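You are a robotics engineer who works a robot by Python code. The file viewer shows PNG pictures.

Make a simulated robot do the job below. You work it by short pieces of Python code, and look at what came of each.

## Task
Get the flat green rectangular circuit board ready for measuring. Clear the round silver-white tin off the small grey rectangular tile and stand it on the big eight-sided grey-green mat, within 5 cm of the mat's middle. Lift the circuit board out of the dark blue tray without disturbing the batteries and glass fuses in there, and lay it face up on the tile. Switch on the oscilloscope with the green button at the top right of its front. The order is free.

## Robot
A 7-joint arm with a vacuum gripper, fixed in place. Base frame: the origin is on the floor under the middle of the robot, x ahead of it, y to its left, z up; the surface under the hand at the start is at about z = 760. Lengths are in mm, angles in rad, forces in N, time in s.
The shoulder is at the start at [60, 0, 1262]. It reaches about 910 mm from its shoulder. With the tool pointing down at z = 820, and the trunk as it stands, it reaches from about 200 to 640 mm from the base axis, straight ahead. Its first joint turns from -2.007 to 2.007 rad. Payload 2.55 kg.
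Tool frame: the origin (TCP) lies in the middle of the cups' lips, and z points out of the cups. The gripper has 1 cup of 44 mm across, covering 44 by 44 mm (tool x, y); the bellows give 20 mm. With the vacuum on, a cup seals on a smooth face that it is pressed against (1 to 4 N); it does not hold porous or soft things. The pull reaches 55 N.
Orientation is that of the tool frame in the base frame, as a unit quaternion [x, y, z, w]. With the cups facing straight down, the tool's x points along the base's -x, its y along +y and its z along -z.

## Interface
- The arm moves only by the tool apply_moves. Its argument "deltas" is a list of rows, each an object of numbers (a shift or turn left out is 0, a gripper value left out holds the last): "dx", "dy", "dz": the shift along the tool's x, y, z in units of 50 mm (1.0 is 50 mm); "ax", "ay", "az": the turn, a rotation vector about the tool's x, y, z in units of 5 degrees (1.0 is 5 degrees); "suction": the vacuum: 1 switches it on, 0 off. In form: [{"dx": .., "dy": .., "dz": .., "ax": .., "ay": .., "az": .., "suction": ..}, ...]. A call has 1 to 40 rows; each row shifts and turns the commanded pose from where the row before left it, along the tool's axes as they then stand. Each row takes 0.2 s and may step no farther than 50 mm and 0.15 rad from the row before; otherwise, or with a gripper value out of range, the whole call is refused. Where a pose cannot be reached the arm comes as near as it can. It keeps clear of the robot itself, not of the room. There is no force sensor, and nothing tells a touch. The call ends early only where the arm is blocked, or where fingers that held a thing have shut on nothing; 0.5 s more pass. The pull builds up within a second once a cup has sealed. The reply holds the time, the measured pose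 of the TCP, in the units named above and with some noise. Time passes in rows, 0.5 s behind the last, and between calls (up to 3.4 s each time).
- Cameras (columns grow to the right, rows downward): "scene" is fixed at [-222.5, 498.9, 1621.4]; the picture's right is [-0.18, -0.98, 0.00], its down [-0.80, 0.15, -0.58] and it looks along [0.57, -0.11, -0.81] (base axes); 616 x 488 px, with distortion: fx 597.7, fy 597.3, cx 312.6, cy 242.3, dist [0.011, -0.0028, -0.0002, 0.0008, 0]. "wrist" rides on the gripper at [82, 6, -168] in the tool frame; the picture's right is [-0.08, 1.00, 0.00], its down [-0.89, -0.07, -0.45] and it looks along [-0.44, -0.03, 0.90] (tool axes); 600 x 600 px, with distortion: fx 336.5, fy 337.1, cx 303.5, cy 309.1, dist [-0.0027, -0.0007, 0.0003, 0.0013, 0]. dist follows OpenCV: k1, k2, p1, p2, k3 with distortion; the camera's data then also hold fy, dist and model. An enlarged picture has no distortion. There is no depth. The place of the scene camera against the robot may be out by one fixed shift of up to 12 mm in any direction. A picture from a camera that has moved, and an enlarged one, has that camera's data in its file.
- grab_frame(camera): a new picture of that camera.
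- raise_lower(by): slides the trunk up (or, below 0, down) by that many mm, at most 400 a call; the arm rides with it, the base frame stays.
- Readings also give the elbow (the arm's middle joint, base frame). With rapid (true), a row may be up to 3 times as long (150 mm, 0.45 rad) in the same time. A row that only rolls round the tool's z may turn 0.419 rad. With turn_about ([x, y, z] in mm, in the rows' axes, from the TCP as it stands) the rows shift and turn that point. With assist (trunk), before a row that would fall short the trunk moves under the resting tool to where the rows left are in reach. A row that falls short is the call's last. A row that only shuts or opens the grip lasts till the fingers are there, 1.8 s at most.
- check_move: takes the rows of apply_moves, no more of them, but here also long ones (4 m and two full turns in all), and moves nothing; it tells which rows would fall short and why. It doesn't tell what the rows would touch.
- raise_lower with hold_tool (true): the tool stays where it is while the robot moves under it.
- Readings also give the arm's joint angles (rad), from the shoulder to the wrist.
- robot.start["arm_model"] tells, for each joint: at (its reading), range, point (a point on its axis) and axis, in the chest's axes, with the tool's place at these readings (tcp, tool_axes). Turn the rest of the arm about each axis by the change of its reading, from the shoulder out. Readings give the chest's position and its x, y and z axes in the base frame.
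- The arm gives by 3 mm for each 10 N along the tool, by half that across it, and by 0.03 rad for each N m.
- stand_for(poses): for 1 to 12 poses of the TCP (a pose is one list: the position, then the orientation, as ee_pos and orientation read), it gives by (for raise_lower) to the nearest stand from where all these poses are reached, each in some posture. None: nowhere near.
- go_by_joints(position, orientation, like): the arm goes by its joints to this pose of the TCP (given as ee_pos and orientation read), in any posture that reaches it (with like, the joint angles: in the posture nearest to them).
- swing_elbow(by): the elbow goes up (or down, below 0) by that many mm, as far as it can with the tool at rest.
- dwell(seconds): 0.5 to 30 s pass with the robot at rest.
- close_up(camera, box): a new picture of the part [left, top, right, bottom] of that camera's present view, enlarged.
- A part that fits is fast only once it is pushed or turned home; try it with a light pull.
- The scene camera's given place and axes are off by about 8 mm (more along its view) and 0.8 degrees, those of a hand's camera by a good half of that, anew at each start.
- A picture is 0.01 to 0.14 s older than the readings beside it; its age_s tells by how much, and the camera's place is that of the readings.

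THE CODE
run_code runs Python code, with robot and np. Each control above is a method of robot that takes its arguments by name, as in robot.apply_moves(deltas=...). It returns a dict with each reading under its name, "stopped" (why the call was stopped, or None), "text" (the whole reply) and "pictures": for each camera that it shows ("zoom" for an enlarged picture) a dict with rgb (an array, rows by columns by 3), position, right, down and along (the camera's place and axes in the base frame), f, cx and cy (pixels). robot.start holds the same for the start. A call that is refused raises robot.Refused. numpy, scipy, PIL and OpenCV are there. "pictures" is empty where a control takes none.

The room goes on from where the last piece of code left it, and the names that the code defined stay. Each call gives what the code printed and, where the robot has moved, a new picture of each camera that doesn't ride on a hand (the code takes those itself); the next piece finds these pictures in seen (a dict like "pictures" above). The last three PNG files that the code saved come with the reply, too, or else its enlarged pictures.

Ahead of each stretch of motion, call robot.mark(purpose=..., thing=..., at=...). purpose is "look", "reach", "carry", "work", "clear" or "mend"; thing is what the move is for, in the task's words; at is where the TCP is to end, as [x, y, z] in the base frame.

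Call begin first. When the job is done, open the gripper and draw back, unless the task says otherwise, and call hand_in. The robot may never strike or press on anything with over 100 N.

Request:
begin()

```text
The code runs in /workdir/runs/start0.
time: 0.0
ee_pos: [270.4, 280.4, 1083.0]
orientation: [0.0, 1.0, -0.001, 0.001]
joint angles: [-0.92, -0.021, 0.438, 1.908, 0.0, 0.815, 0.92]
elbow: [115.4, 74.1, 1549.0]
trunk travel left (down, up): [-814.0, 176.0]
chest position: [-0.4, 2.0, 1261.6]
chest axes: [[1.0, 0.0004, 0.0], [-0.0004, 1.0, -0.002], [0.0, 0.002, 1.0]]
at 0 s; pictures: scene
```

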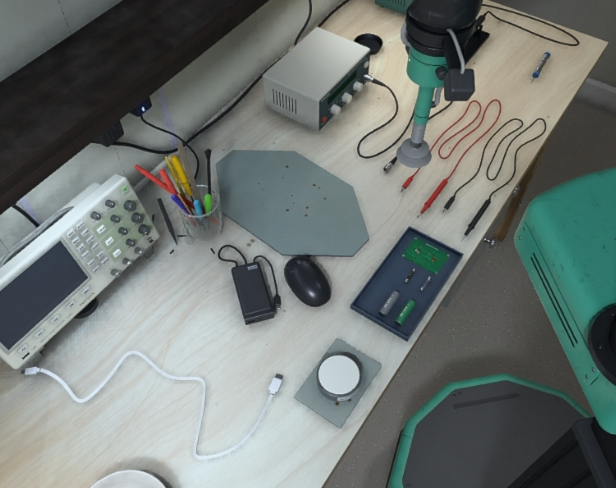

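```python
from PIL import Image
import cv2
print(robot.start.keys())
print(robot.start['text'])
print(robot.start['arm_model'])
for k,v in robot.start['pictures']['scene'].items():
    if k!='rgb': print(k,v)
def save(p,name,scale=1):
    im=Image.fromarray(p['rgb'])
    if scale!=1: im=im.resize((int(im.width*scale),int(im.height*scale)),Image.LANCZOS)
    im.save(name)
r=robot.grab_frame(camera='wrist'); w0=r['pictures']['wrist']
for k,v in w0.items():
    if k!='rgb': print(k,v)
save(w0,'w0.png',1.6)
s0=robot.grab_frame(camera='scene')['pictures']['scene']
save(s0,'s0.png',2)
```

```text
dict_keys(['stopped', 'text', 'time', 'ee_pos', 'orientation', 'joint angles', 'elbow', 'trunk travel left (down, up)', 'chest position', 'chest axes', 'pictures', 'arm_model'])
time: 0.0
ee_pos: [270.4, 280.4, 1083.0]
orientation: [0.0, 1.0, -0.001, 0.001]
joint angles: [-0.92, -0.021, 0.438, 1.908, 0.0, 0.815, 0.92]
elbow: [115.4, 74.1, 1549.0]
trunk travel left (down, up): [-814.0, 176.0]
chest position: [-0.4, 2.0, 1261.6]
chest axes: [[1.0, 0.0004, 0.0], [-0.0004, 1.0, -0.002], [0.0, 0.002, 1.0]]
{'at': [-0.92049, -0.02077, 0.4386, 1.90817, 0.00087, 0.81472, 0.91944], 'range': [[-1.95477, 1.95477], [-0.31416, 2.70526], [-0.45379, 1.65806], [0.03491, 2.56563], [-2.86234, 2.86234], [-2.00713, 0.95993], [-3.00197, 3.00197]], 'point': [[60.0, -2.3, -99.8], [60.0, -2.5, 0.2], [58.1, -5.4, 157.0], [116.4, 71.0, 286.1], [175.9, 149.3, 242.9], [270.7, 274.2, 95.7], [270.6, 274.4, 25.7]], 'axis': [[0.0, 0.002, -1.0], [-0.7959, 0.6054, 0.0012], [-0.7959, 0.6054, 0.0012], [-0.7959, 0.6054, 0.0012], [0.4408, 0.5809, -0.6843], [-0.7956, 0.6059, 0.0018], [-0.0001, 0.003, -1.0]], 'slides': [False, False, False, False, False, False, False], 'tcp': [270.6, 275.0, -177.3], 'tool_axes': [[-1.0, -0.0004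, 0.0001], [-0.0004, 1.0, 0.003], [-0.0001, 0.003, -1.0]]}
position [-222.5  498.9 1621.4]
right [-0.184  -0.9829  0.    ]
down [-0.7999  0.1498 -0.5811]
along [ 0.5712 -0.1069 -0.8138]
f 597.7
cx 312.6
cy 242.3
fy 597.3
dist [ 0.011  -0.0028 -0.0002  0.0008  0.    ]
model radial
age_s 0.097
position [ 186.9  285.4 1251.1]
right [ 0.0795  0.9968 -0.0015]
down [ 0.8924 -0.0704  0.4456]
along [ 0.444  -0.0367 -0.8952]
f 336.5
cx 303.5
cy 309.1
fy 337.1
dist [-0.0027 -0.0007  0.0003  0.0013  0.    ]
model radial
age_s 0.097
at 0 s; pictures: w0.png, s0.png
```

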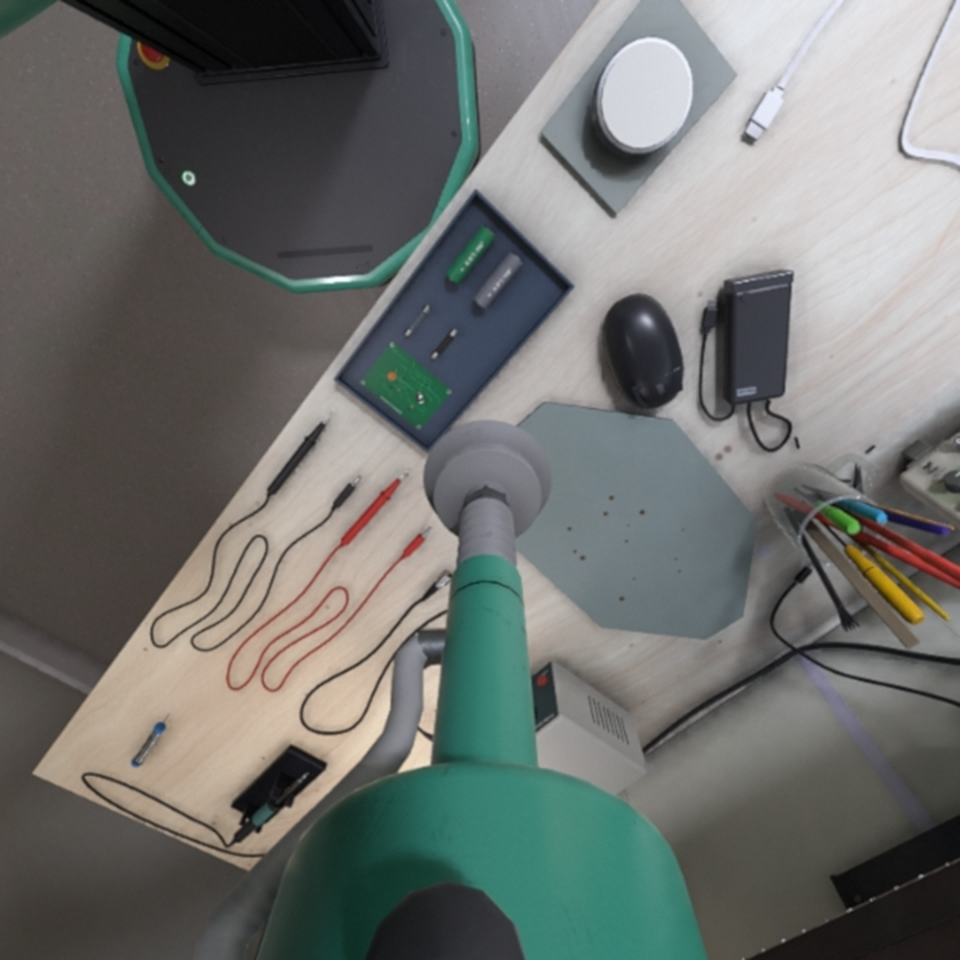

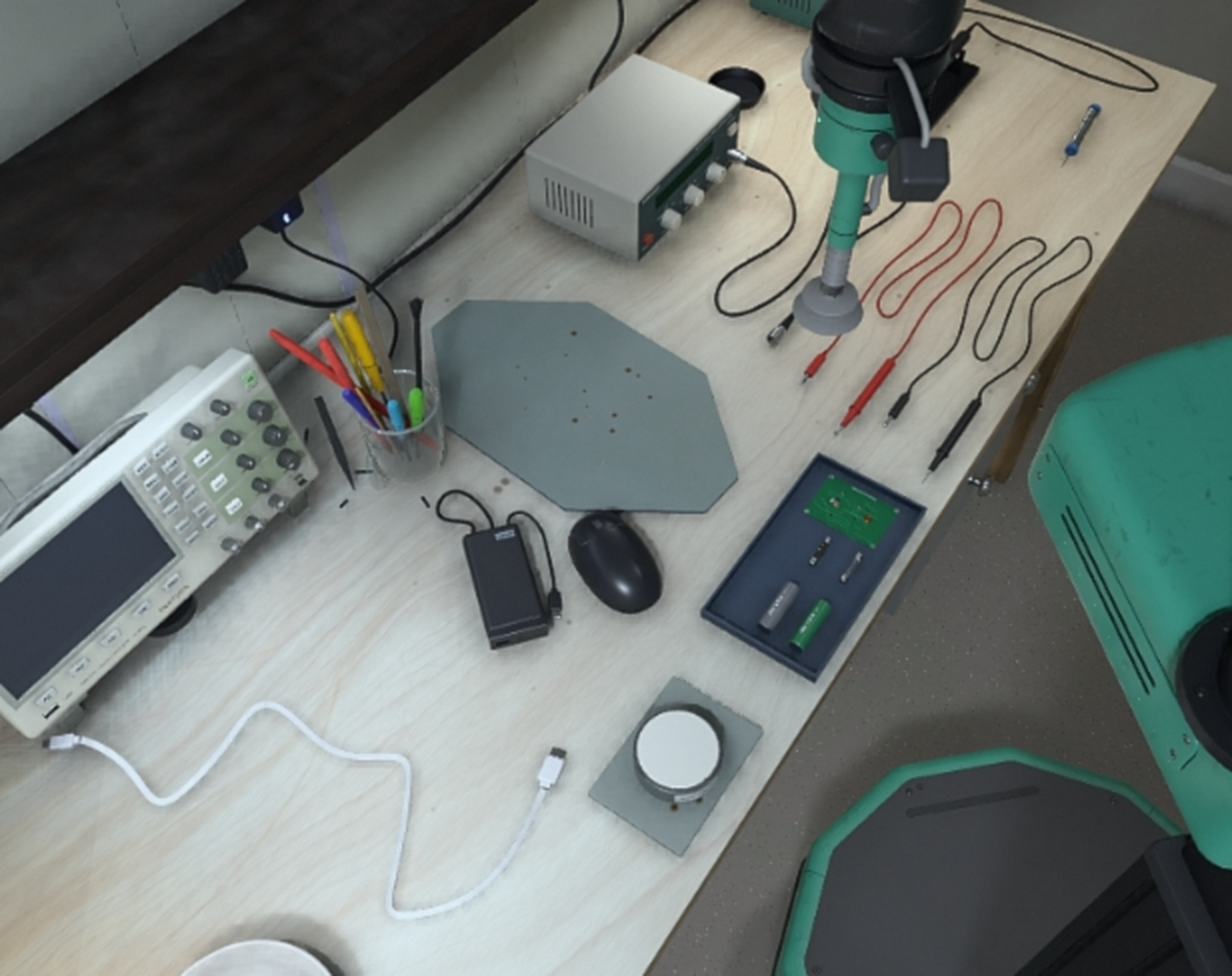

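```python
def cu(cam,box,name=None):
    r=robot.close_up(camera=cam,box=box); p=r['pictures']['zoom']
    if name: save(p,name)
    return p
zs_b=cu('scene',[385,215,475,305],'zs_b.png')
zw_b=cu('wrist',[205,190,305,290],'zw_b.png')
zs_o=cu('scene',[70,165,170,265],'zs_o.png')
for k,v in zs_b.items():
    print(k, v if k!='rgb' else v.shape)
print(zw_b['rgb'].shape)
```

```text
position [-222.5  498.9 1621.4]
right [-0.184  -0.9829  0.    ]
down [-0.7999  0.1498 -0.5811]
along [ 0.5712 -0.1069 -0.8138]
f 3239.5
cx -327.7
cy 147.8
age_s 0.097
rgb (488, 616, 3)
(600, 600, 3)
at 0 s; pictures: zs_b.png, zw_b.png, zs_o.png
```

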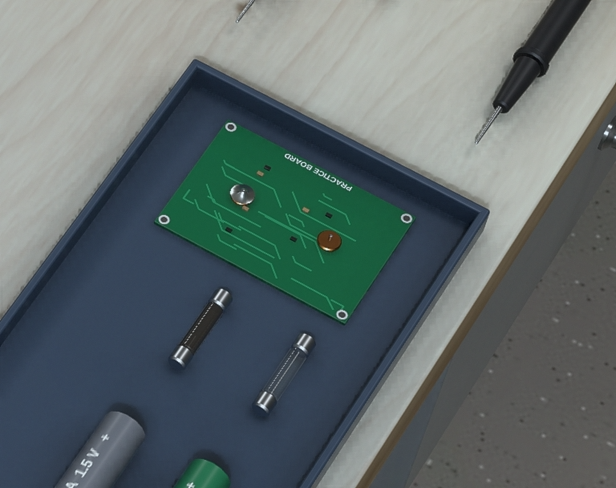

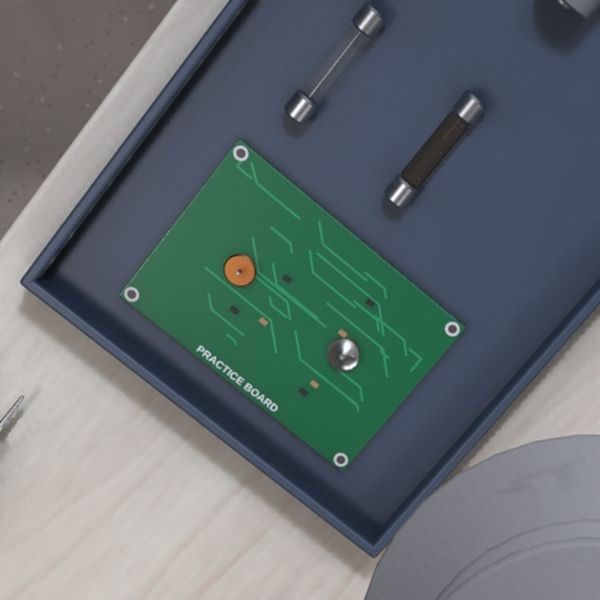

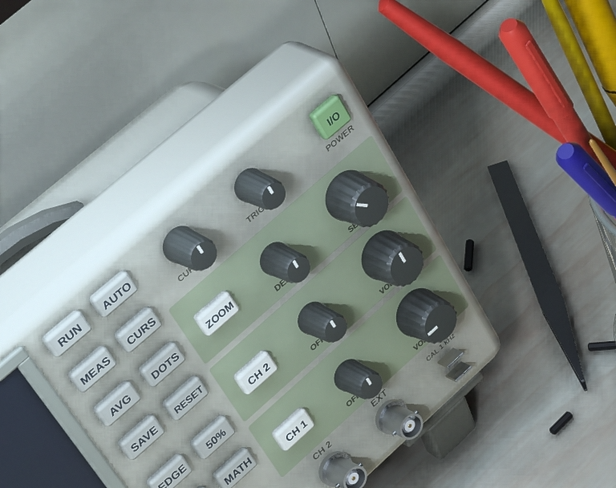

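```python
a=cu('scene',[402,232,452,277],'a.png')
b=cu('wrist',[222,210,286,274],'b.png')
save(a,'a.png',1.6);save(b,'b.png',1.6)
zs_t=cu('scene',[290,335,390,430],'zs_t.png')
```

```text
at 0 s; pictures: a.png, b.png, zs_t.png
```

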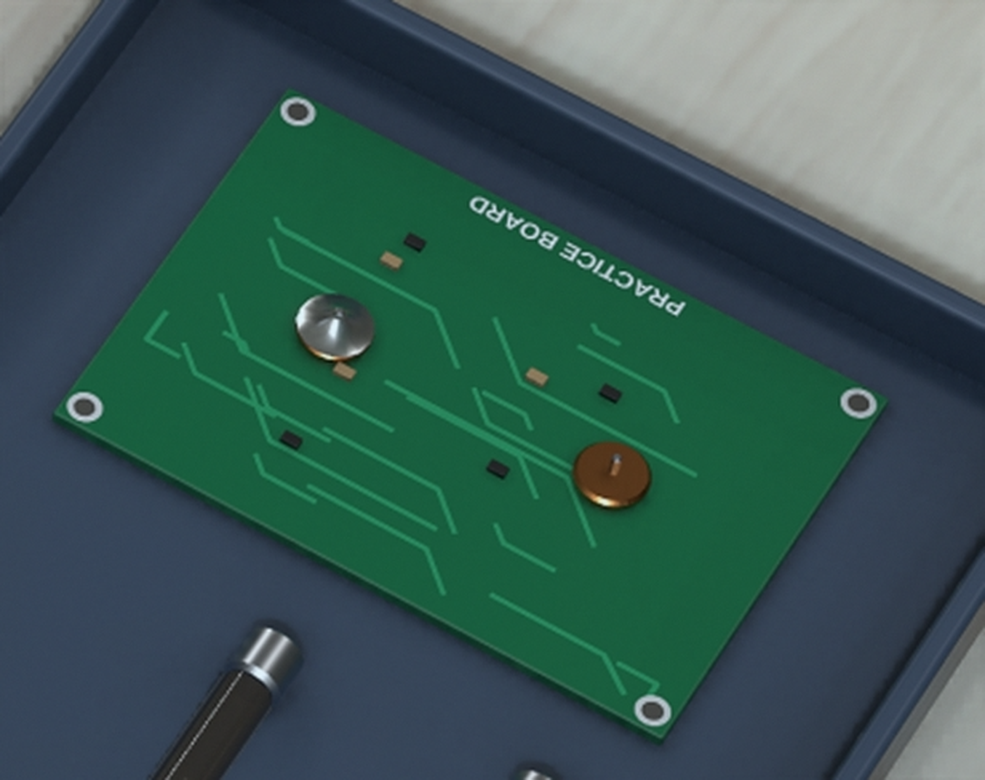

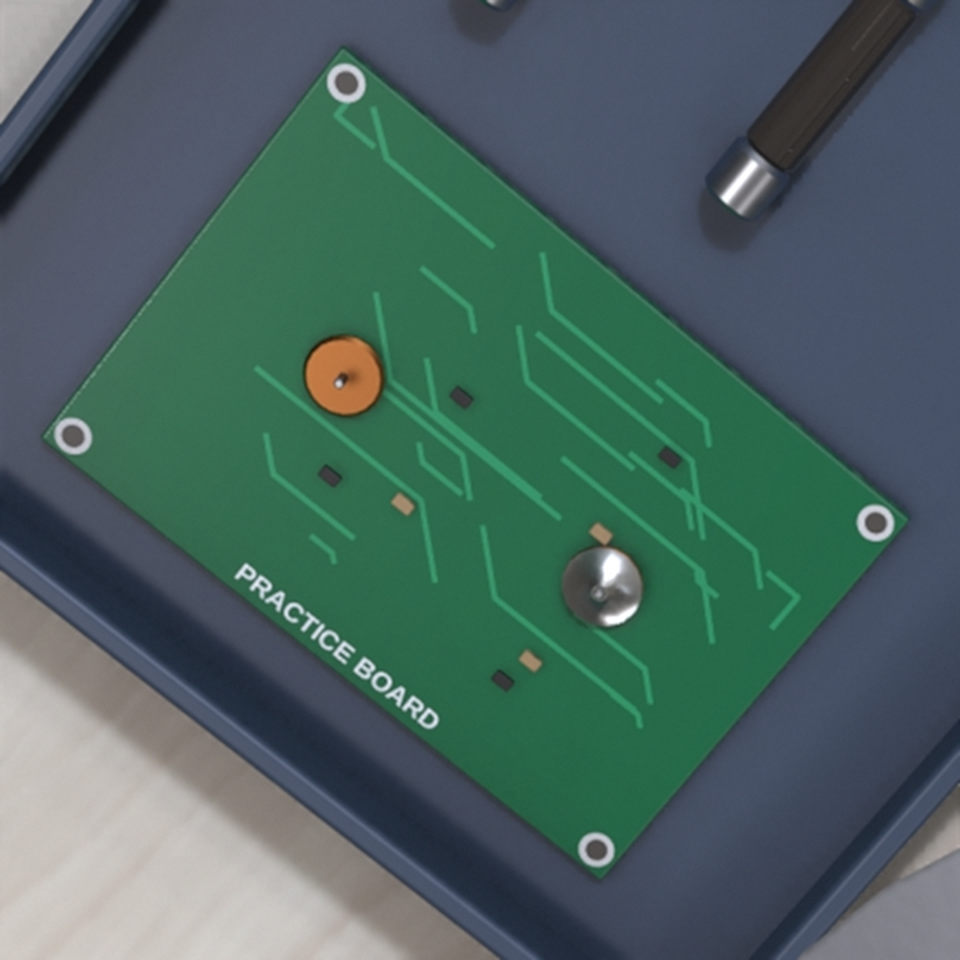

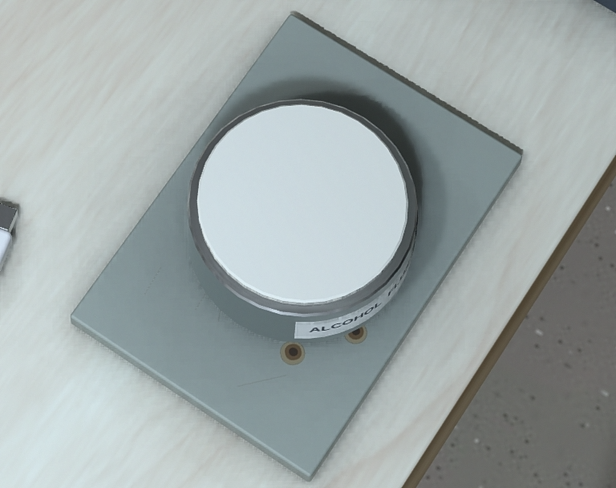

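```python
def ray(p,u,v):
    f=p['f']; fy=p.get('fy',f)
    if p.get('dist') is not None:
        K=np.array([[f,0,p['cx']],[0,fy,p['cy']],[0,0,1.]])
        x,y=cv2.undistortPoints(np.array([[[u,v]]],float),K,np.array(p['dist'],float))[0,0]
    else: x,y=(u-p['cx'])/f,(v-p['cy'])/fy
    d=x*np.array(p['right'])+y*np.array(p['down'])+np.array(p['along'])
    return np.array(p['position'],float),d/np.linalg.norm(d)
def onz(p,u,v,z):
    o,d=ray(p,u,v); return o+d*(z-o[2])/d[2]
def tri(*obs):
    A=np.zeros((3,3));B=np.zeros(3);R=[]
    for p,u,v in obs:
        o,d=ray(p,u,v);M=np.eye(3)-np.outer(d,d);A+=M;B+=M@o;R.append((o,M))
    X=np.linalg.solve(A,B)
    return X,[round(float(np.linalg.norm(M@(X-o))),1) for o,M in R]
def proj(p,X):
    d=np.array(X,float)-np.array(p['position']);z=d@p['along']
    return np.array([p['cx']+p['f']*(d@p['right'])/z,p['cy']+p.get('fy',p['f'])*(d@p['down'])/z])
np.set_printoptions(precision=1,suppress=True)
# board pts (scene a /1.6, wrist b /1.6)
bp={'h1':((297,111),(596,849)),'h2':((858,403),(73,436)),'h3':((652,710),(346,82)),'h4':((84,407),(875,522)),
 'cu':((612,473),(343,375)),'cutip':((617,458),(339,383)),'ag':((335,326),(602,587)),'agtip':((337,313),(598,594))}
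BP={}
for k,(s,w) in bp.items():
    X,e=tri((a,s[0]/1.6,s[1]/1.6),(b,w[0]/1.6,w[1]/1.6));BP[k]=X;print(k,X,e)
for i,j in (('h1','h2'),('h2','h3'),('h3','h4'),('h4','h1'),('cu','ag')): print(i,j,np.linalg.norm(BP[i]-BP[j]))
zw_t=cu('wrist',[330,0,470,140],'zw_t.png')
zw_m=cu('wrist',[300,230,490,420],'zw_m.png')
zs_m=cu('scene',[205,135,380,270],'zs_m.png')
```

```text
h1 [348.6 208.7 772.5] [0.4, 0.4]
h2 [302.9 164.5 773.7] [0.3, 0.3]
h3 [271.9 195.8 774.2] [0.5, 0.5]
h4 [317.4 240.  772.8] [0.6, 0.6]
cu [298.9 191.4 774.6] [0.4, 0.4]
cutip [299.  191.3 777.1] [0.4, 0.4]
ag [321.6 213.  773.7] [0.5, 0.5]
agtip [321.7 212.9 775.7] [0.4, 0.4]
h1 h2 63.51872970613955
h2 h3 44.10674256370629
h3 h4 63.50705120044984
h4 h1 44.12412675489798
cu ag 31.329412082672505
at 0 s; pictures: zw_t.png, zw_m.png, zs_m.png
```

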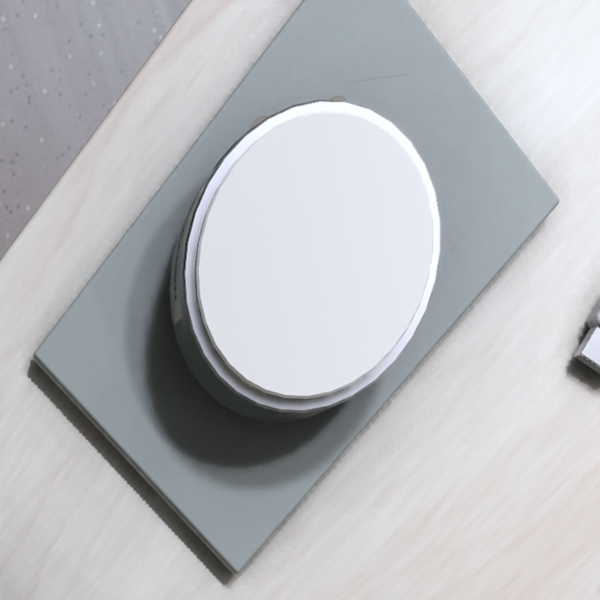

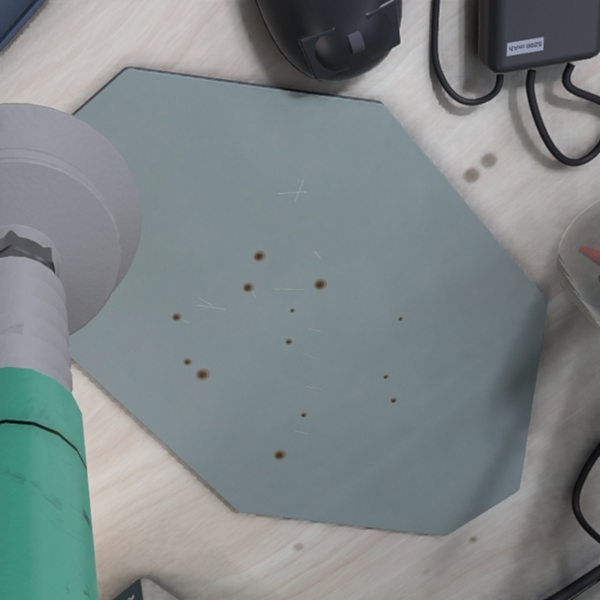

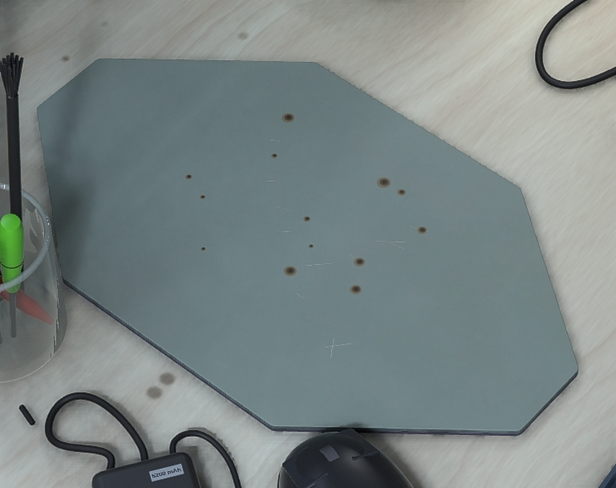

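```python
C={}  # name -> list of (pic,u,v)
for k,(s,w) in bp.items(): C[k]=[(a,s[0]/1.6,s[1]/1.6),(b,w[0]/1.6,w[1]/1.6)]
mp={'m1':((288,117.5),(280,455)),'m2':((383.5,182),(202.5,374)),'m3':((422,230),(176.5,317)),'m4':((355.5,289),(259,256)),'m5':((290,270.5),(320,284.5)),
'm6':((188.5,176.5),(393.5,400.5)),'m7':((203,248.5),(400,318.5)),'d1':((167,379),(471.5,175)),'d2':((154,392.5),(488.5,160)),'d3':((242.5,35.5),(298,547)),'d4':((66,58.5),(473,539.5)),
'c1':((521,431),(127,68)),'c2':((274,427),(382,102)),'c3':((99,59),(446,535)),'c4':((317,63),(238,512)),'c5':((38,107),(520,489)),'c6':((63,277),(546,292))}
for k,(s,w) in mp.items():
    C[k]=[(zs_m,*s),(zw_m,*w)];print(k,*tri(*C[k]))
tp={'t1':((293,13),(236,572)),'t2':((522,155),(34,356)),'t3':((71,317),(559,202))}
for k,(s,w) in tp.items():
    C[k]=[(zs_t,*s),(zw_t,*w)];print(k,*tri(*C[k]))
print('tin',tri((zs_t,303,203),(zw_t,316,252)))
zs_O=cu('scene',[0,160,200,390],'zs_O.png');save(zs_O,'zs_O.png',1.8)
zs_h=cu('scene',[370,20,490,180],'zs_h.png');save(zs_h,'zs_h.png',1.8)
zw_o=cu('wrist',[470,240,600,400],'zw_o.png')
```

```text
m1 [560.  403.6 773.1] [2.1, 2.1]
m2 [504.7 361.  772.1] [1.5, 1.5]
m3 [468.7 347.4 771.8] [1.6, 1.6]
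m4 [435.6 388.9 773. ] [1.7, 1.7]
m5 [453.7 420.  773.6] [2.0, 2.0]
m6 [527.2 462.8 774.2] [2.4, 2.4]
m7 [476.5 462.  774. ] [2.2, 2.2]
d1 [400.2 491.2 769.9] [2.5, 2.5]
d2 [393.  498.6 770. ] [2.3, 2.3]
d3 [632.3 418.  767.3] [2.3, 2.3]
d4 [630.5 518.  770.7] [3.0, 3.0]
c1 [333.3 325.5 773.5] [1.5, 1.5]
c2 [358.1 443.6 774.3] [2.1, 2.1]
c3 [621.7 499.9 775.5] [2.8, 2.8]
c4 [598.1 381.1 773. ] [2.5, 2.5]
c5 [589.5 536.6 777.6] [2.8, 2.8]
c6 [466.8 534.6 776.7] [0.5, 0.5]
t1 [185.  385.4 777. ] [1.7, 1.7]
t2 [127.4 328.4 776. ] [1.5, 1.5]
t3 [103.7 468.  776.4] [2.4, 2.4]
tin (array([114.1, 398.3, 802.2]), [1.6, 1.6])
at 0 s; pictures: zs_O.png, zs_h.png, zw_o.png
```

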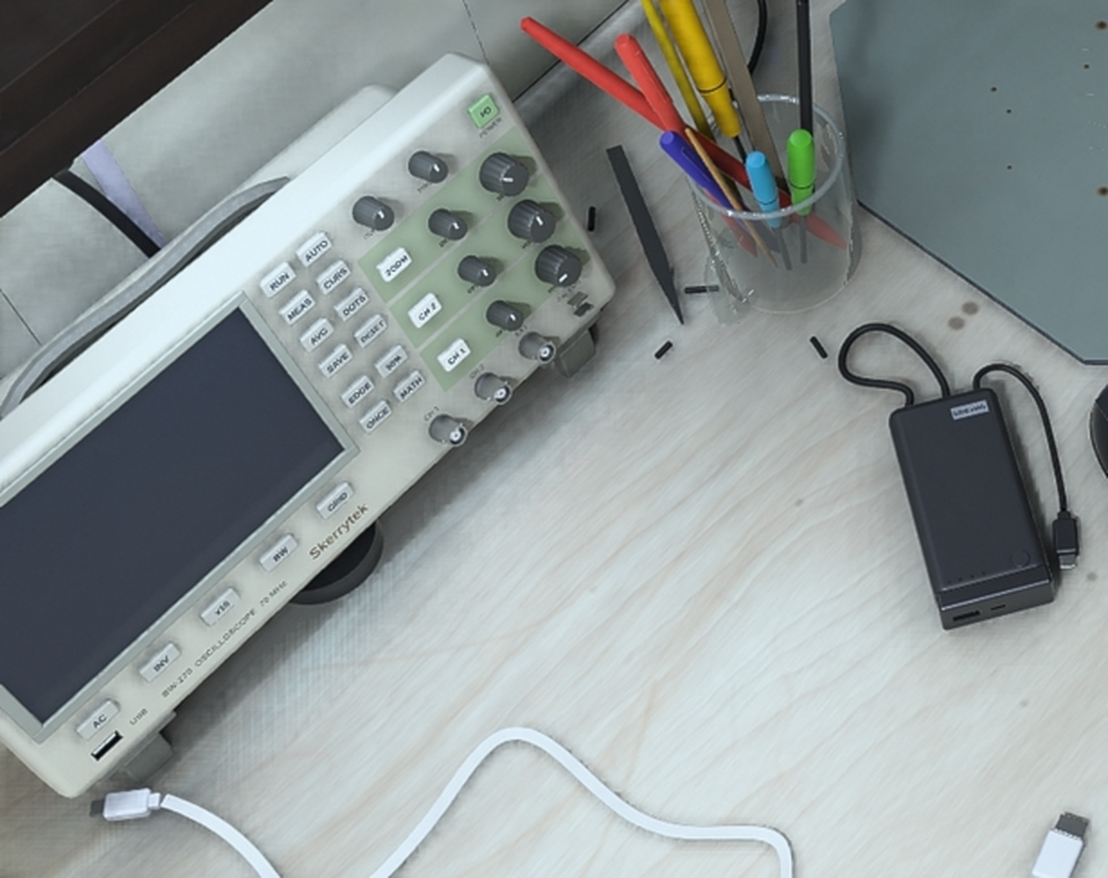

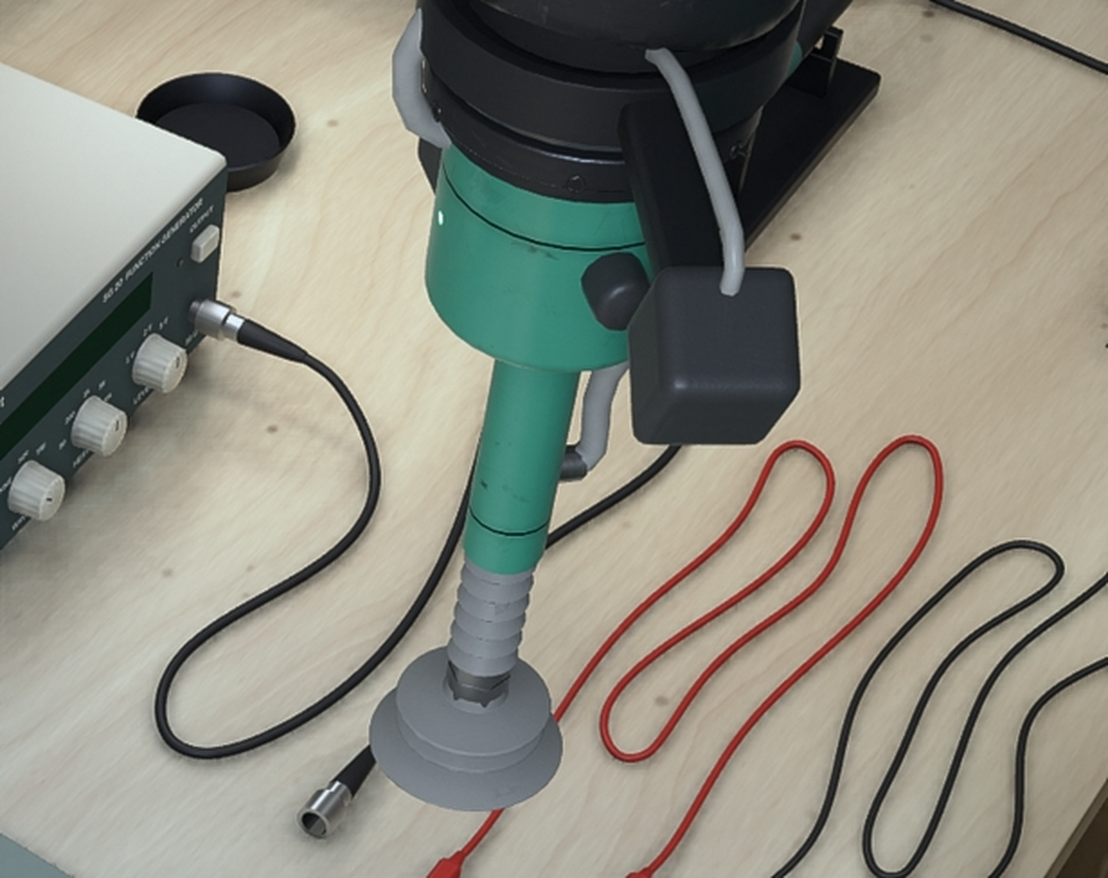

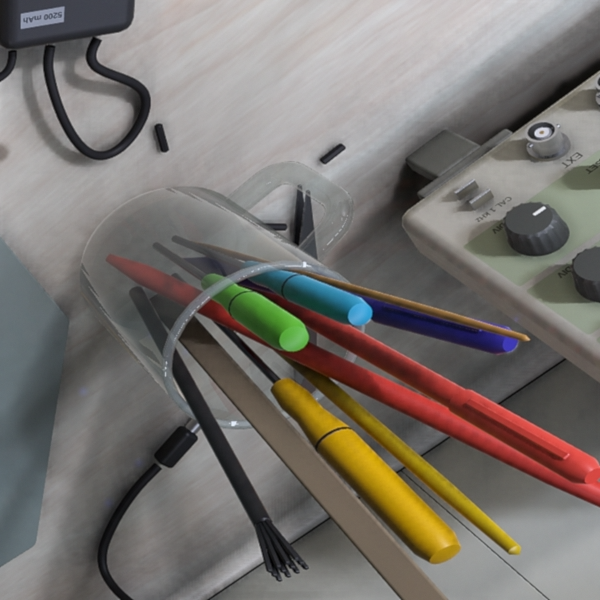

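```python
zs_c=cu('scene',[384,128,444,176],'zs_c.png');save(zs_c,'zs_c.png',1.6)
zw_c=cu('wrist',[255,252,355,352],'zw_c.png');save(zw_c,'zw_c.png',1.6)
r=robot.grab_frame(camera='wrist');print(r['text'], r.keys())
tcp=np.array(robot.start['ee_pos'])
print(proj(zs_c,tcp)*1.6,proj(zw_c,tcp)*1.6)
for p in (zs_c,zw_c):
    print([tuple((proj(p,tcp+22*np.array([np.cos(t),np.sin(t),0]))*1.6).round()) for t in np.arange(0,6.28,np.pi/4)])
```

```text
taken dict_keys(['stopped', 'text', 'taken', 'pictures'])
[469.1 365.5] [498.7 547.3]
[(np.float64(390.0), np.float64(164.0)), (np.float64(219.0), np.float64(249.0)), (np.float64(191.0), np.float64(404.0)), (np.float64(328.0), np.float64(540.0)), (np.float64(551.0), np.float64(574.0)), (np.float64(725.0), np.float64(484.0)), (np.float64(746.0), np.float64(327.0)), (np.float64(607.0), np.float64(196.0))]
[(np.float64(526.0), np.float64(868.0)), (np.float64(776.0), np.float64(760.0)), (np.float64(878.0), np.float64(521.0)), (np.float64(756.0), np.float64(279.0)), (np.float64(469.0), np.float64(191.0)), (np.float64(202.0), np.float64(320.0)), (np.float64(123.0), np.float64(574.0)), (np.float64(261.0), np.float64(795.0))]
at 0 s; pictures: zs_c.png, zw_c.png
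```

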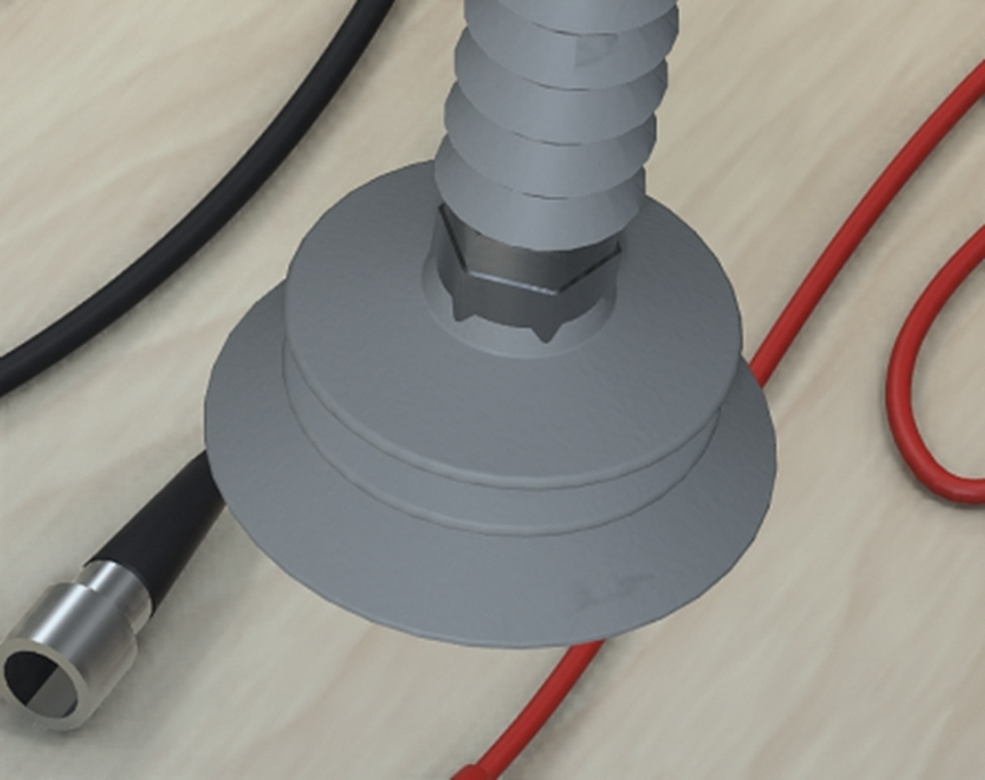

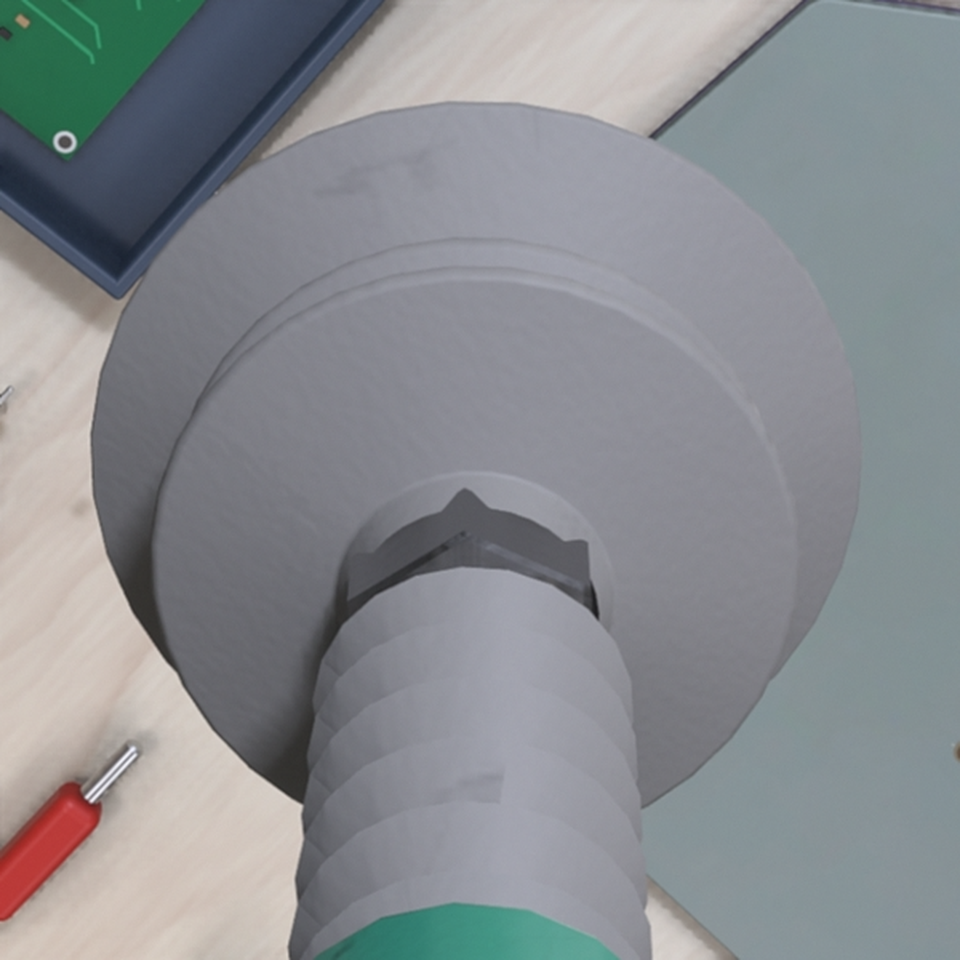

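```python
from scipy.spatial.transform import Rotation as Ro
from scipy.optimize import least_squares
np.set_printoptions(precision=4,suppress=True)
for p in (w0,b,zw_b,zw_t,zw_m,zw_c): print(p['position'],p['right'],p['along'])
np.set_printoptions(precision=1,suppress=True)
def isscene(p): return abs(p['position'][0]+222.5)<0.01 and abs(p['position'][2]-1621.4)<0.01
def Rof(p):
    M=np.array([p['right'],p['down'],p['along']],float).T
    U,_,V=np.linalg.svd(M);return U@V
def corr(p,off,st=None):
    R=Rof(p);q=dict(p);pos=np.array(p['position'],float)+R@off[:3]
    R2=R@Ro.from_rotvec(off[3:]).as_matrix()
    if st is not None:
        pos=pos+st[:3];R2=R2@Ro.from_rotvec(st[3:]).as_matrix()
    q['position']=pos;q['right'],q['down'],q['along']=R2.T;return q
R0=Ro.from_quat(robot.start['orientation']).as_matrix()
CUP=[(zs_c,np.array([(204,415),(212,365),(240,320),(283,282),(222,497),(260,549),(320,596),(400,630),(480,646),(560,646),(640,630),(710,591),(755,537),(776,465),(770,405),(745,357)])/1.6,tcp,R0),
(zw_c,np.array([(91,440),(100,370),(120,320),(160,250),(220,187),(300,137),(380,111),(470,101),(560,110),(650,139),(730,190),(800,270),(845,360),(862,450),(850,540),(820,615),(780,675),(100,520),(130,600),(175,670)])/1.6,tcp,R0)]
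FLAT=[['h1','h2','h3','h4'],['m1','m2','m3','m4','m5','m6','m7'],['d1','d2','d3','d4'],['t1','t2','t3']]
for k in ('c6','c5','c3','c4','c1','c2'): C['_'+k]=C.pop(k)
def key(p): return tuple(np.round(p['position'],1))
def BA(verbose=True):
    global OS,OW,PTS,ST
    names=[k for k in C if not k.startswith('_') and len(C[k])>1]
    sts=sorted({key(p) for k in names for p,_,_ in C[k] if not isscene(p)})
    X0=np.array([tri(*C[k])[0] for k in names]);n=len(sts)
    def unpack(x): return x[:6],x[6:12],dict(zip(sts,x[12:12+6*n].reshape(n,6))),dict(zip(names,x[12+6*n:].reshape(-1,3)))
    def res(x,rep=False):
        os_,ow,st,P=unpack(x);cache={}
        def cp(p):
            if id(p) not in cache: cache[id(p)]=corr(p,os_) if isscene(p) else corr(p,ow,st.get(key(p)))
            return cache[id(p)]
        r=[os_[:3]/[8,8,11],os_[3:]/0.012,ow[:3]/[3.5,3.5,5],ow[3:]/0.006]
        for s in st.values(): r+=[s[:3]/0.4,s[3:]/0.0015]
        for k in names:
            for p,u,v in C[k]:
                e=(proj(cp(p),P[k])-[u,v]);r.append(e/1.0)
                if rep and np.abs(e).max()>1.5: print('  res',k,isscene(p),e)
        for g in FLAT:
            z=np.array([P[k][2] for k in g if k in P]);r.append((z-z.mean())/0.3)
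        for p,uv,t,R in CUP:
            q=cp(p);e=[]
            for u,v in uv:
                o,d=ray(q,u,v);nz=R[:,2];X=o+d*((t-o)@nz)/(d@nz);e.append(np.linalg.norm(X-t)-22)
            if rep: print('cup',np.round(e,2))
            r.append(np.array(e)/(0.9 if isscene(p) else 0.5))
        return np.concatenate(r)
    x0=np.concatenate([np.zeros(12+6*n),X0.ravel()])
    sc=np.concatenate([np.tile([1,1,1,.002,.002,.002],2+n),np.ones(X0.size)])
    s=least_squares(res,x0,x_scale=sc,loss='soft_l1',f_scale=2)
    OS,OW,ST,PTS=unpack(s.x)
    cov=np.linalg.inv(s.jac.T@s.jac);sd=np.sqrt(np.diag(cov))
    if verbose:
        res(s.x,True);print('cost',s.cost);print('OS',OS[:3],np.degrees(OS[3:]).round(2).tolist(),'OW',OW[:3],np.degrees(OW[3:]).round(2).tolist())
        for k,e in zip(names,sd[12+6*n:].reshape(-1,3)): print(k,PTS[k],e)
def cc(p): return corr(p,OS) if isscene(p) else corr(p,OW,ST.get(key(p)))
BA()
```

```text
[ 186.9  285.4 1251.1] [ 0.0795  0.9968 -0.0015] [ 0.444  -0.0367 -0.8952]
[ 186.9  285.4 1251.1] [ 0.0795  0.9968 -0.0015] [ 0.444  -0.0367 -0.8952]
[ 186.9  285.4 1251.1] [ 0.0795  0.9968 -0.0015] [ 0.444  -0.0367 -0.8952]
[ 186.9  285.4 1251.1] [ 0.0795  0.9968 -0.0015] [ 0.444  -0.0367 -0.8952]
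[ 186.9  285.4 1251.1] [ 0.0795  0.9968 -0.0015] [ 0.444  -0.0367 -0.8952]
[ 186.9  285.4 1251.1] [ 0.0795  0.9968 -0.0015] [ 0.444  -0.0367 -0.8952]
cup [-0.1  0.1 -0.  -0.1  0.   0.   0.  -0.1 -0.1 -0.1  0.2  0.1 -0.1 -0.2
  0.   0. ]
cup [ 0.   0.1 -0.   0.1  0.1  0.2  0.1  0.   0.   0.  -0.1 -0.3 -0.2  0.
  0.   0.1  0.3 -0.1 -0.2 -0. ]
cost 5.817062363561613
OS [-3.1 -7.3 -2.7] [-0.11, 0.03, 0.37] OW [1.7 4.9 3.2] [0.16, -0.1, -0.25]
h1 [352.8 209.4 773.5] [2.3 1.5 4.7]
h2 [307.8 164.8 773.4] [2.  1.8 4.7]
h3 [276.8 196.  773.5] [1.7 1.5 4.7]
h4 [321.9 240.6 773.5] [2.  1.3 4.7]
cu [303.7 191.7 774.4] [1.9 1.6 4.7]
cutip [303.8 191.7 776.9] [1.9 1.6 4.7]
ag [326.1 213.6 774.3] [2.1 1.4 4.7]
agtip [326.2 213.5 776.4] [2.1 1.4 4.7]
m1 [563.1 404.  775.3] [4.5 2.2 4.9]
m2 [507.3 361.6 775.3] [3.9 1.8 4.9]
m3 [471.2 348.1 775.2] [3.5 1.7 4.9]
m4 [439.2 389.4 775.2] [3.2 1.7 4.9]
m5 [457.6 420.5 775.3] [3.5 2.  4.9]
m6 [531.3 463.3 775.3] [4.3 2.5 4.9]
m7 [480.7 462.6 775.3] [3.8 2.4 4.9]
d1 [405.  492.  770.4] [3.1 2.4 4.9]
d2 [397.9 499.4 770.4] [3.1 2.5 4.9]
d3 [634.3 418.3 770.4] [5.3 2.6 4.9]
d4 [635.6 518.7 770.4] [5.5 3.3 4.9]
t1 [190.2 386.3 775. ] [1.5 1.6 4.6]
t2 [132.3 329.1 774.8] [1.4 1.5 4.6]
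t3 [108.7 469.5 774.8] [1.8 2.3 4.6]
at 0 s; pictures: none, as the robot has not moved
```

```python
def T(*obs): return tri(*[(cc(p),u,v) for p,u,v in obs])
def fitcirc(P):
    P=np.array(P);A=np.c_[2*P[:,:2],np.ones(len(P))];s=np.linalg.lstsq(A,(P[:,:2]**2).sum(1),rcond=None)[0]
    return s[:2],np.sqrt(s[2]+s[:2]@s[:2])
tin_s=[(198,195),(207,160),(240,121),(300,105),(352,119),(393,160),(408,210),(396,255),(360,290),(305,302),(250,286),(212,246)]
tin_w=[(198,280),(208,215),(245,152),(290,121),(335,112),(390,135),(425,180),(434,235),(415,310),(370,370),(300,396),(240,377),(208,335)]
for z in (790,795,800,805):
    print(z,fitcirc([onz(cc(zs_t),u,v,z) for u,v in tin_s]),fitcirc([onz(cc(zw_t),u,v,z) for u,v in tin_w]))
oc=[(521,431),(274,427),(63,277),(38,107),(99,59),(317,63),(521,187),(578,370)]
M=np.array([onz(cc(zs_m),u,v,775.3) for u,v in oc]);print(M,M.mean(0))
print('bnc',T((zs_o,410,426),(zw_o,543,132)))
print('knob',T((zs_o,433,331),(zw_o,539,211)))
print('green',T((zs_O,801/1.8,135/1.8),(zw_o,294,337)))
print('blue',T((zs_O,757/1.8,157/1.8),(zw_o,361,314)))
print('violet',T((zs_O,668/1.8,137/1.8),(zw_o,510,343)))
print('red2',T((zs_O,626/1.8,40/1.8),(zw_o,592,470)))
def yawR(deg): return Ro.from_euler('z',deg,degrees=True).as_matrix()@np.diag([-1.,1,-1])
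cur={'p':np.array(robot.start['ee_pos']),'R':yawR(0)}
def rows_for(path,p=None,R=None):
    p=cur['p'] if p is None else p;R=cur['R'] if R is None else R;rows=[]
    for it in path:
        q,Q=np.array(it[0],float),it[1]
        d=R.T@(q-p)/50;w=np.degrees(Ro.from_matrix(R.T@Q).as_rotvec())/5
        row=dict(zip(('dx','dy','dz','ax','ay','az'),map(float,np.r_[d,w])))
        if len(it)>2: row['suction']=it[2]
        rows.append(row);p,R=q,Q
    return rows
def smooth(wps,R1=None,step=38,rad=40,p=None,R=None,rspan=(0,1),minn=2):
    p=cur['p'] if p is None else p;R=cur['R'] if R is None else R;R1=R if R1 is None else R1
    W=[np.array(p,float)]+[np.array(w,float) for w in wps];P=[W[0]]
    for i in range(1,len(W)-1):
        u=W[i-1]-W[i];v=W[i+1]-W[i];lu,lv=np.linalg.norm(u),np.linalg.norm(v)
        A=W[i]+u/lu*min(rad,lu*.5);B=W[i]+v/lv*min(rad,lv*.5)
        P+=[(1-t)**2*A+2*t*(1-t)*W[i]+t*t*B for t in np.linspace(0,1,15)]
    P=np.array(P+[W[-1]]);s=np.r_[0,np.cumsum(np.linalg.norm(np.diff(P,axis=0),axis=1))]
    rv=Ro.from_matrix(R.T@R1).as_rotvec()
    n=int(max(minn,np.ceil(s[-1]*1.4/step),np.ceil(np.linalg.norm(rv)*1.4/0.125/(rspan[1]-rspan[0]))))
    t=np.arange(1,n+1)/n;f=0.8*(3*t*t-2*t**3)+0.2*t
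    return [(np.array([np.interp(x*s[-1],s,P[:,j]) for j in range(3)]),R@Ro.from_rotvec(rv*np.clip((x-rspan[0])/(rspan[1]-rspan[0]),0,1)).as_matrix()) for x in f]
def go(path,**kw):
    global last
    last=robot.apply_moves(deltas=rows_for(path),**kw)
    cur['p'],cur['R']=np.array(path[-1][0],float),path[-1][1]
    print(last['text']);print('aim',cur['p'],'err',np.array(last['ee_pos'])-cur['p'],np.degrees(Ro.from_matrix(cur['R'].T@Ro.from_quat(last['orientation']).as_matrix()).as_rotvec()),last['stopped'])
    return last
path=smooth([(119,399,900),(119,399,850)],yawR(45))
print(robot.check_move(deltas=rows_for(path))['text'])
```

```text
790 (array([123.9, 398.2]), np.float64(30.29113835094221)) (array([118.8, 401.6]), np.float64(30.485753301405673))
795 (array([121.9, 398.8]), np.float64(30.11036470906774)) (array([119.6, 400.3]), np.float64(30.154676413708977))
800 (array([119.9, 399.4]), np.float64(29.92959106719245)) (array([120.4, 399.1]), np.float64(29.823599526010526))
805 (array([117.8, 400. ]), np.float64(29.748817425318297)) (array([121.2, 397.8]), np.float64(29.49252263831865))
[[337.  326.2 775.3]
 [362.5 444.4 775.3]
 [475.9 536.2 775.3]
 [597.1 537.3 775.3]
 [626.8 500.3 775.3]
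 [600.3 381.3 775.3]
 [489.9 290.4 775.3]
 [367.4 289.9 775.3]] [482.1 413.3 775.3]
bnc (array([385.6, 676.4, 814.1]), [0.2, 0.2])
knob (array([405.3, 662.6, 838.4]), [0.2, 0.2])
green (array([420.8, 551.4, 889. ]), [0.8, 0.8])
blue (array([413. , 570.7, 889. ]), [0.3, 0.3])
violet (array([414.9, 604.1, 907.9]), [0.1, 0.1])
red2 (array([442.2, 613.5, 938.6]), [0.4, 0.4])
every row is in reach
at 0 s; pictures: scene
```

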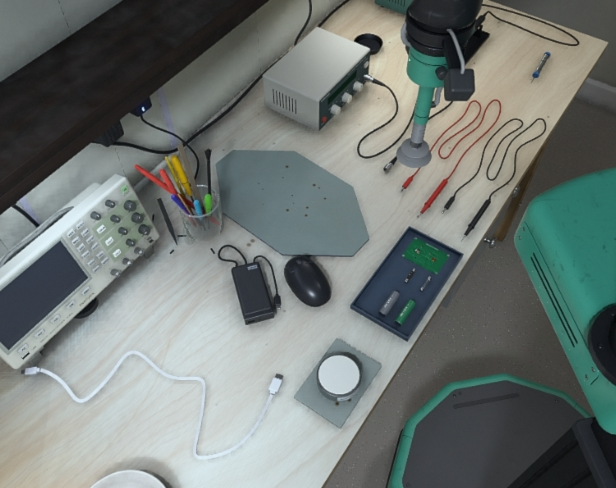

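```python
q=cc(zs_O)
def pl(q,A,B):
    n=np.cross(ray(q,*A)[1],ray(q,*B)[1]);return n/np.linalg.norm(n)
s=1/1.8
n1=pl(q,(346*s,450*s),(43*s,724*s));h=np.cross(n1,[0,0,1]);h/=np.linalg.norm(h);h*=np.sign(h[0])
n2=pl(q,(240*s,307*s),(346*s,450*s));up=np.cross(n2,h);up/=np.linalg.norm(up);up*=np.sign(up[2])
nf=np.cross(h,up)
print(h.round(3).tolist(),up.round(3).tolist(),nf.round(3).tolist(),np.degrees(np.arcsin(nf[2])))
def onp(q,u,v,P,n):
    o,d=ray(q,u,v);return o+d*((P-o)@n)/(d@n)
K=np.array([405.3,662.6,838.4])
btn=onp(cc(zs_o),333,119,K-nf*9,nf);print(btn)
def Rz_x(z,x):
    z=np.array(z,float)/np.linalg.norm(z);x=np.array(x,float);x=x-z*(x@z);x/=np.linalg.norm(x);return np.c_[x,np.cross(z,x),z]
def pose(p,R): return [float(x) for x in np.r_[p,Ro.from_matrix(R).as_quat()]]
Rb=Rz_x(-nf,[0,0,1])
P=[pose((120,399,785),yawR(45)),pose((482,413,785),yawR(45)),pose((482,413,880),yawR(45)),pose((315,203,760),yawR(45))]
print(robot.stand_for(poses=P)['text'])
for x in ([0,0,1],[0,0,-1],h,-h):
    Rb=Rz_x(-nf,x)
    print(x,robot.stand_for(poses=[pose(btn,Rb),pose(btn+60*nf,Rb)])['text'],'|',robot.stand_for(poses=P+[pose(btn,Rb),pose(btn+60*nf,Rb)])['text'])
```

```text
[0.684, -0.73, 0.0] [0.191, 0.179, 0.965] [-0.704, -0.66, 0.261] 15.147000386113932
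[435.  675.4 916.4]
by: None
[0, 0, 1] by: -200.0 | by: None
[0, 0, -1] by: -200.0 | by: None
[ 0.7 -0.7  0. ] by: -200.0 | by: None
[-0.7  0.7 -0. ] by: -200.0 | by: None
at 0 s; pictures: scene
```

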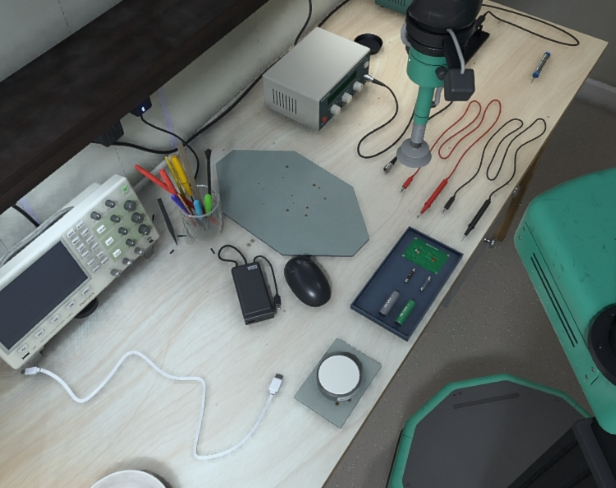

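```python
for p_ in P: print(np.round(p_[:3]),robot.stand_for(poses=[p_])['text'])
am=robot.start['arm_model'];q0=np.array(am['at']);rng=np.array(am['range']);PT=np.array(am['point']);AX=np.array(am['axis']);AX/=np.linalg.norm(AX,axis=1)[:,None]
def fk(q,chest):
    R=np.eye(3);t=np.zeros(3);pts=[]
    for i in range(7):
        pts.append(R@PT[i]+t)
        Ri=Ro.from_rotvec(AX[i]*(q[i]-q0[i])).as_matrix()
        t=R@(PT[i]-Ri@PT[i])+t;R=R@Ri
    return R@am['tcp']+t+chest,R@np.array(am['tool_axes']).T,np.array(pts)+chest
def ik(p,R,chest,qi):
    def f(q):
        a_,B,_=fk(q,chest);return np.r_[a_-p,300*Ro.from_matrix(B.T@R).as_rotvec(),0.3*(q-qi)]
    s=least_squares(f,np.clip(qi,rng[:,0]+1e-3,rng[:,1]-1e-3),bounds=(rng[:,0],rng[:,1]));return s.x,np.linalg.norm(s.fun[:6])
ch=np.array(robot.start['chest position'])
for dz in (0,-50,-100,-150,-200,-250):
    print('dz',dz)
    for p_ in P+[pose(btn,Rz_x(-nf,[0,0,1])),pose(btn+80*nf,Rz_x(-nf,[0,0,1]))]:
        qq,e=ik(np.array(p_[:3]),Ro.from_quat(p_[3:]).as_matrix(),ch+[0,0,dz],q0);print('  ',np.round(p_[:3]),qq.round(2).tolist(),round(e,1))
```

```text
[120. 399. 785.] by: 0.0
[482. 413. 785.] by: -100.0
[482. 413. 880.] by: 0.0
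[315. 203. 760.] by: 0.0
dz 0
   [120. 399. 785.] [-1.42, 0.85, 0.6, 1.4, -0.0, 0.3, 0.64] 0.0
   [482. 413. 785.] [-0.77, 1.63, -0.02, 0.58, -0.0, 0.96, -0.01] 0.0
   [482. 413. 880.] [-0.77, 1.29, 0.06, 0.83, -0.0, 0.96, -0.01] 0.0
   [315. 203. 760.] [-0.67, 0.79, 0.73, 1.56, -0.02, 0.07, -0.09] 0.0
   [435. 675. 916.] [-1.22, 1.46, 0.32, 0.68, 0.7, -0.73, 2.71] 0.0
   [379. 623. 937.] [-1.29, 1.08, 0.64, 0.96, 0.67, -0.92, 2.85] 0.0
dz -50
   [120. 399. 785.] [-1.42, 0.69, 0.6, 1.49, -0.0, 0.36, 0.64] 0.0
   [482. 413. 785.] [-0.77, 1.41, 0.07, 0.72, -0.0, 0.94, -0.01] 0.0
   [482. 413. 880.] [-0.77, 1.29, -0.22, 1.11, -0.0, 0.96, -0.01] 3.9
   [315. 203. 760.] [-0.67, 0.59, 0.76, 1.65, -0.01, 0.14, -0.1] 0.0
   [435. 675. 916.] [-1.22, 1.25, 0.42, 0.79, 0.71, -0.73, 2.7] 0.0
   [379. 623. 937.] [-1.29, 0.9, 0.7, 1.05, 0.69, -0.9, 2.82] 0.0
dz -100
   [120. 399. 785.] [-1.42, 0.55, 0.59, 1.58, -0.0, 0.43, 0.64] 0.0
   [482. 413. 785.] [-0.77, 1.29, 0.03, 0.86, -0.0, 0.96, -0.01] 0.0
   [482. 413. 880.] [-0.77, 1.15, -0.22, 1.22, -0.0, 0.96, -0.01] 12.9
   [315. 203. 760.] [-0.67, 0.42, 0.74, 1.76, -0.01, 0.22, -0.11] 0.0
   [435. 675. 916.] [-1.22, 1.07, 0.48, 0.89, 0.73, -0.71, 2.68] 0.0
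   [379. 623. 937.] [-1.29, 0.74, 0.72, 1.13, 0.71, -0.86, 2.78] 0.0
dz -150
   [120. 399. 785.] [-1.42, 0.42, 0.55, 1.64, -0.0, 0.53, 0.64] 0.0
   [482. 413. 785.] [-0.77, 1.27, -0.22, 1.12, -0.0, 0.96, -0.01] 4.6
   [482. 413. 880.] [-0.77, 1.02, -0.22, 1.31, -0.0, 0.96, -0.01] 24.8
   [315. 203. 760.] [-0.67, 0.28, 0.7, 1.85, -0.01, 0.32, -0.11] 0.0
   [435. 675. 916.] [-1.22, 0.93, 0.5, 0.96, 0.76, -0.67, 2.63] 0.0
   [379. 623. 937.] [-1.29, 0.6, 0.72, 1.21, 0.76, -0.81, 2.72] 0.0
dz -200
   [120. 399. 785.] [-1.42, 0.32, 0.51, 1.69, -0.0, 0.63, 0.64] 0.0
   [482. 413. 785.] [-0.77, 1.14, -0.22, 1.23, -0.0, 0.96, -0.01] 14.0
   [482. 413. 880.] [-0.77, 0.9, -0.22, 1.39, -0.0, 0.96, -0.01] 39.4
   [315. 203. 760.] [-0.67, 0.15, 0.63, 1.92, -0.0, 0.44, -0.11] 0.0
   [435. 675. 916.] [-1.22, 0.8, 0.5, 1.02, 0.82, -0.63, 2.55] 0.0
   [379. 623. 937.] [-1.29, 0.48, 0.7, 1.27, 0.81, -0.75, 2.64] 0.0
dz -250
   [120. 399. 785.] [-1.42, 0.23, 0.45, 1.71, -0.0, 0.75, 0.64] 0.0
   [482. 413. 785.] [-0.77, 1.01, -0.22, 1.32, -0.0, 0.96, -0.01] 26.2
   [482. 413. 880.] [-0.77, 0.79, -0.22, 1.45, -0.0, 0.96, -0.01] 56.2
   [315. 203. 760.] [-0.67, 0.04, 0.56, 1.97, -0.0, 0.58, -0.11] 0.0
   [435. 675. 916.] [-1.22, 0.71, 0.47, 1.08, 0.9, -0.58, 2.46] 0.0
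   [379. 623. 937.] [-1.29, 0.39, 0.64, 1.33, 0.89, -0.69, 2.54] 0.0
at 0 s; pictures: scene
```

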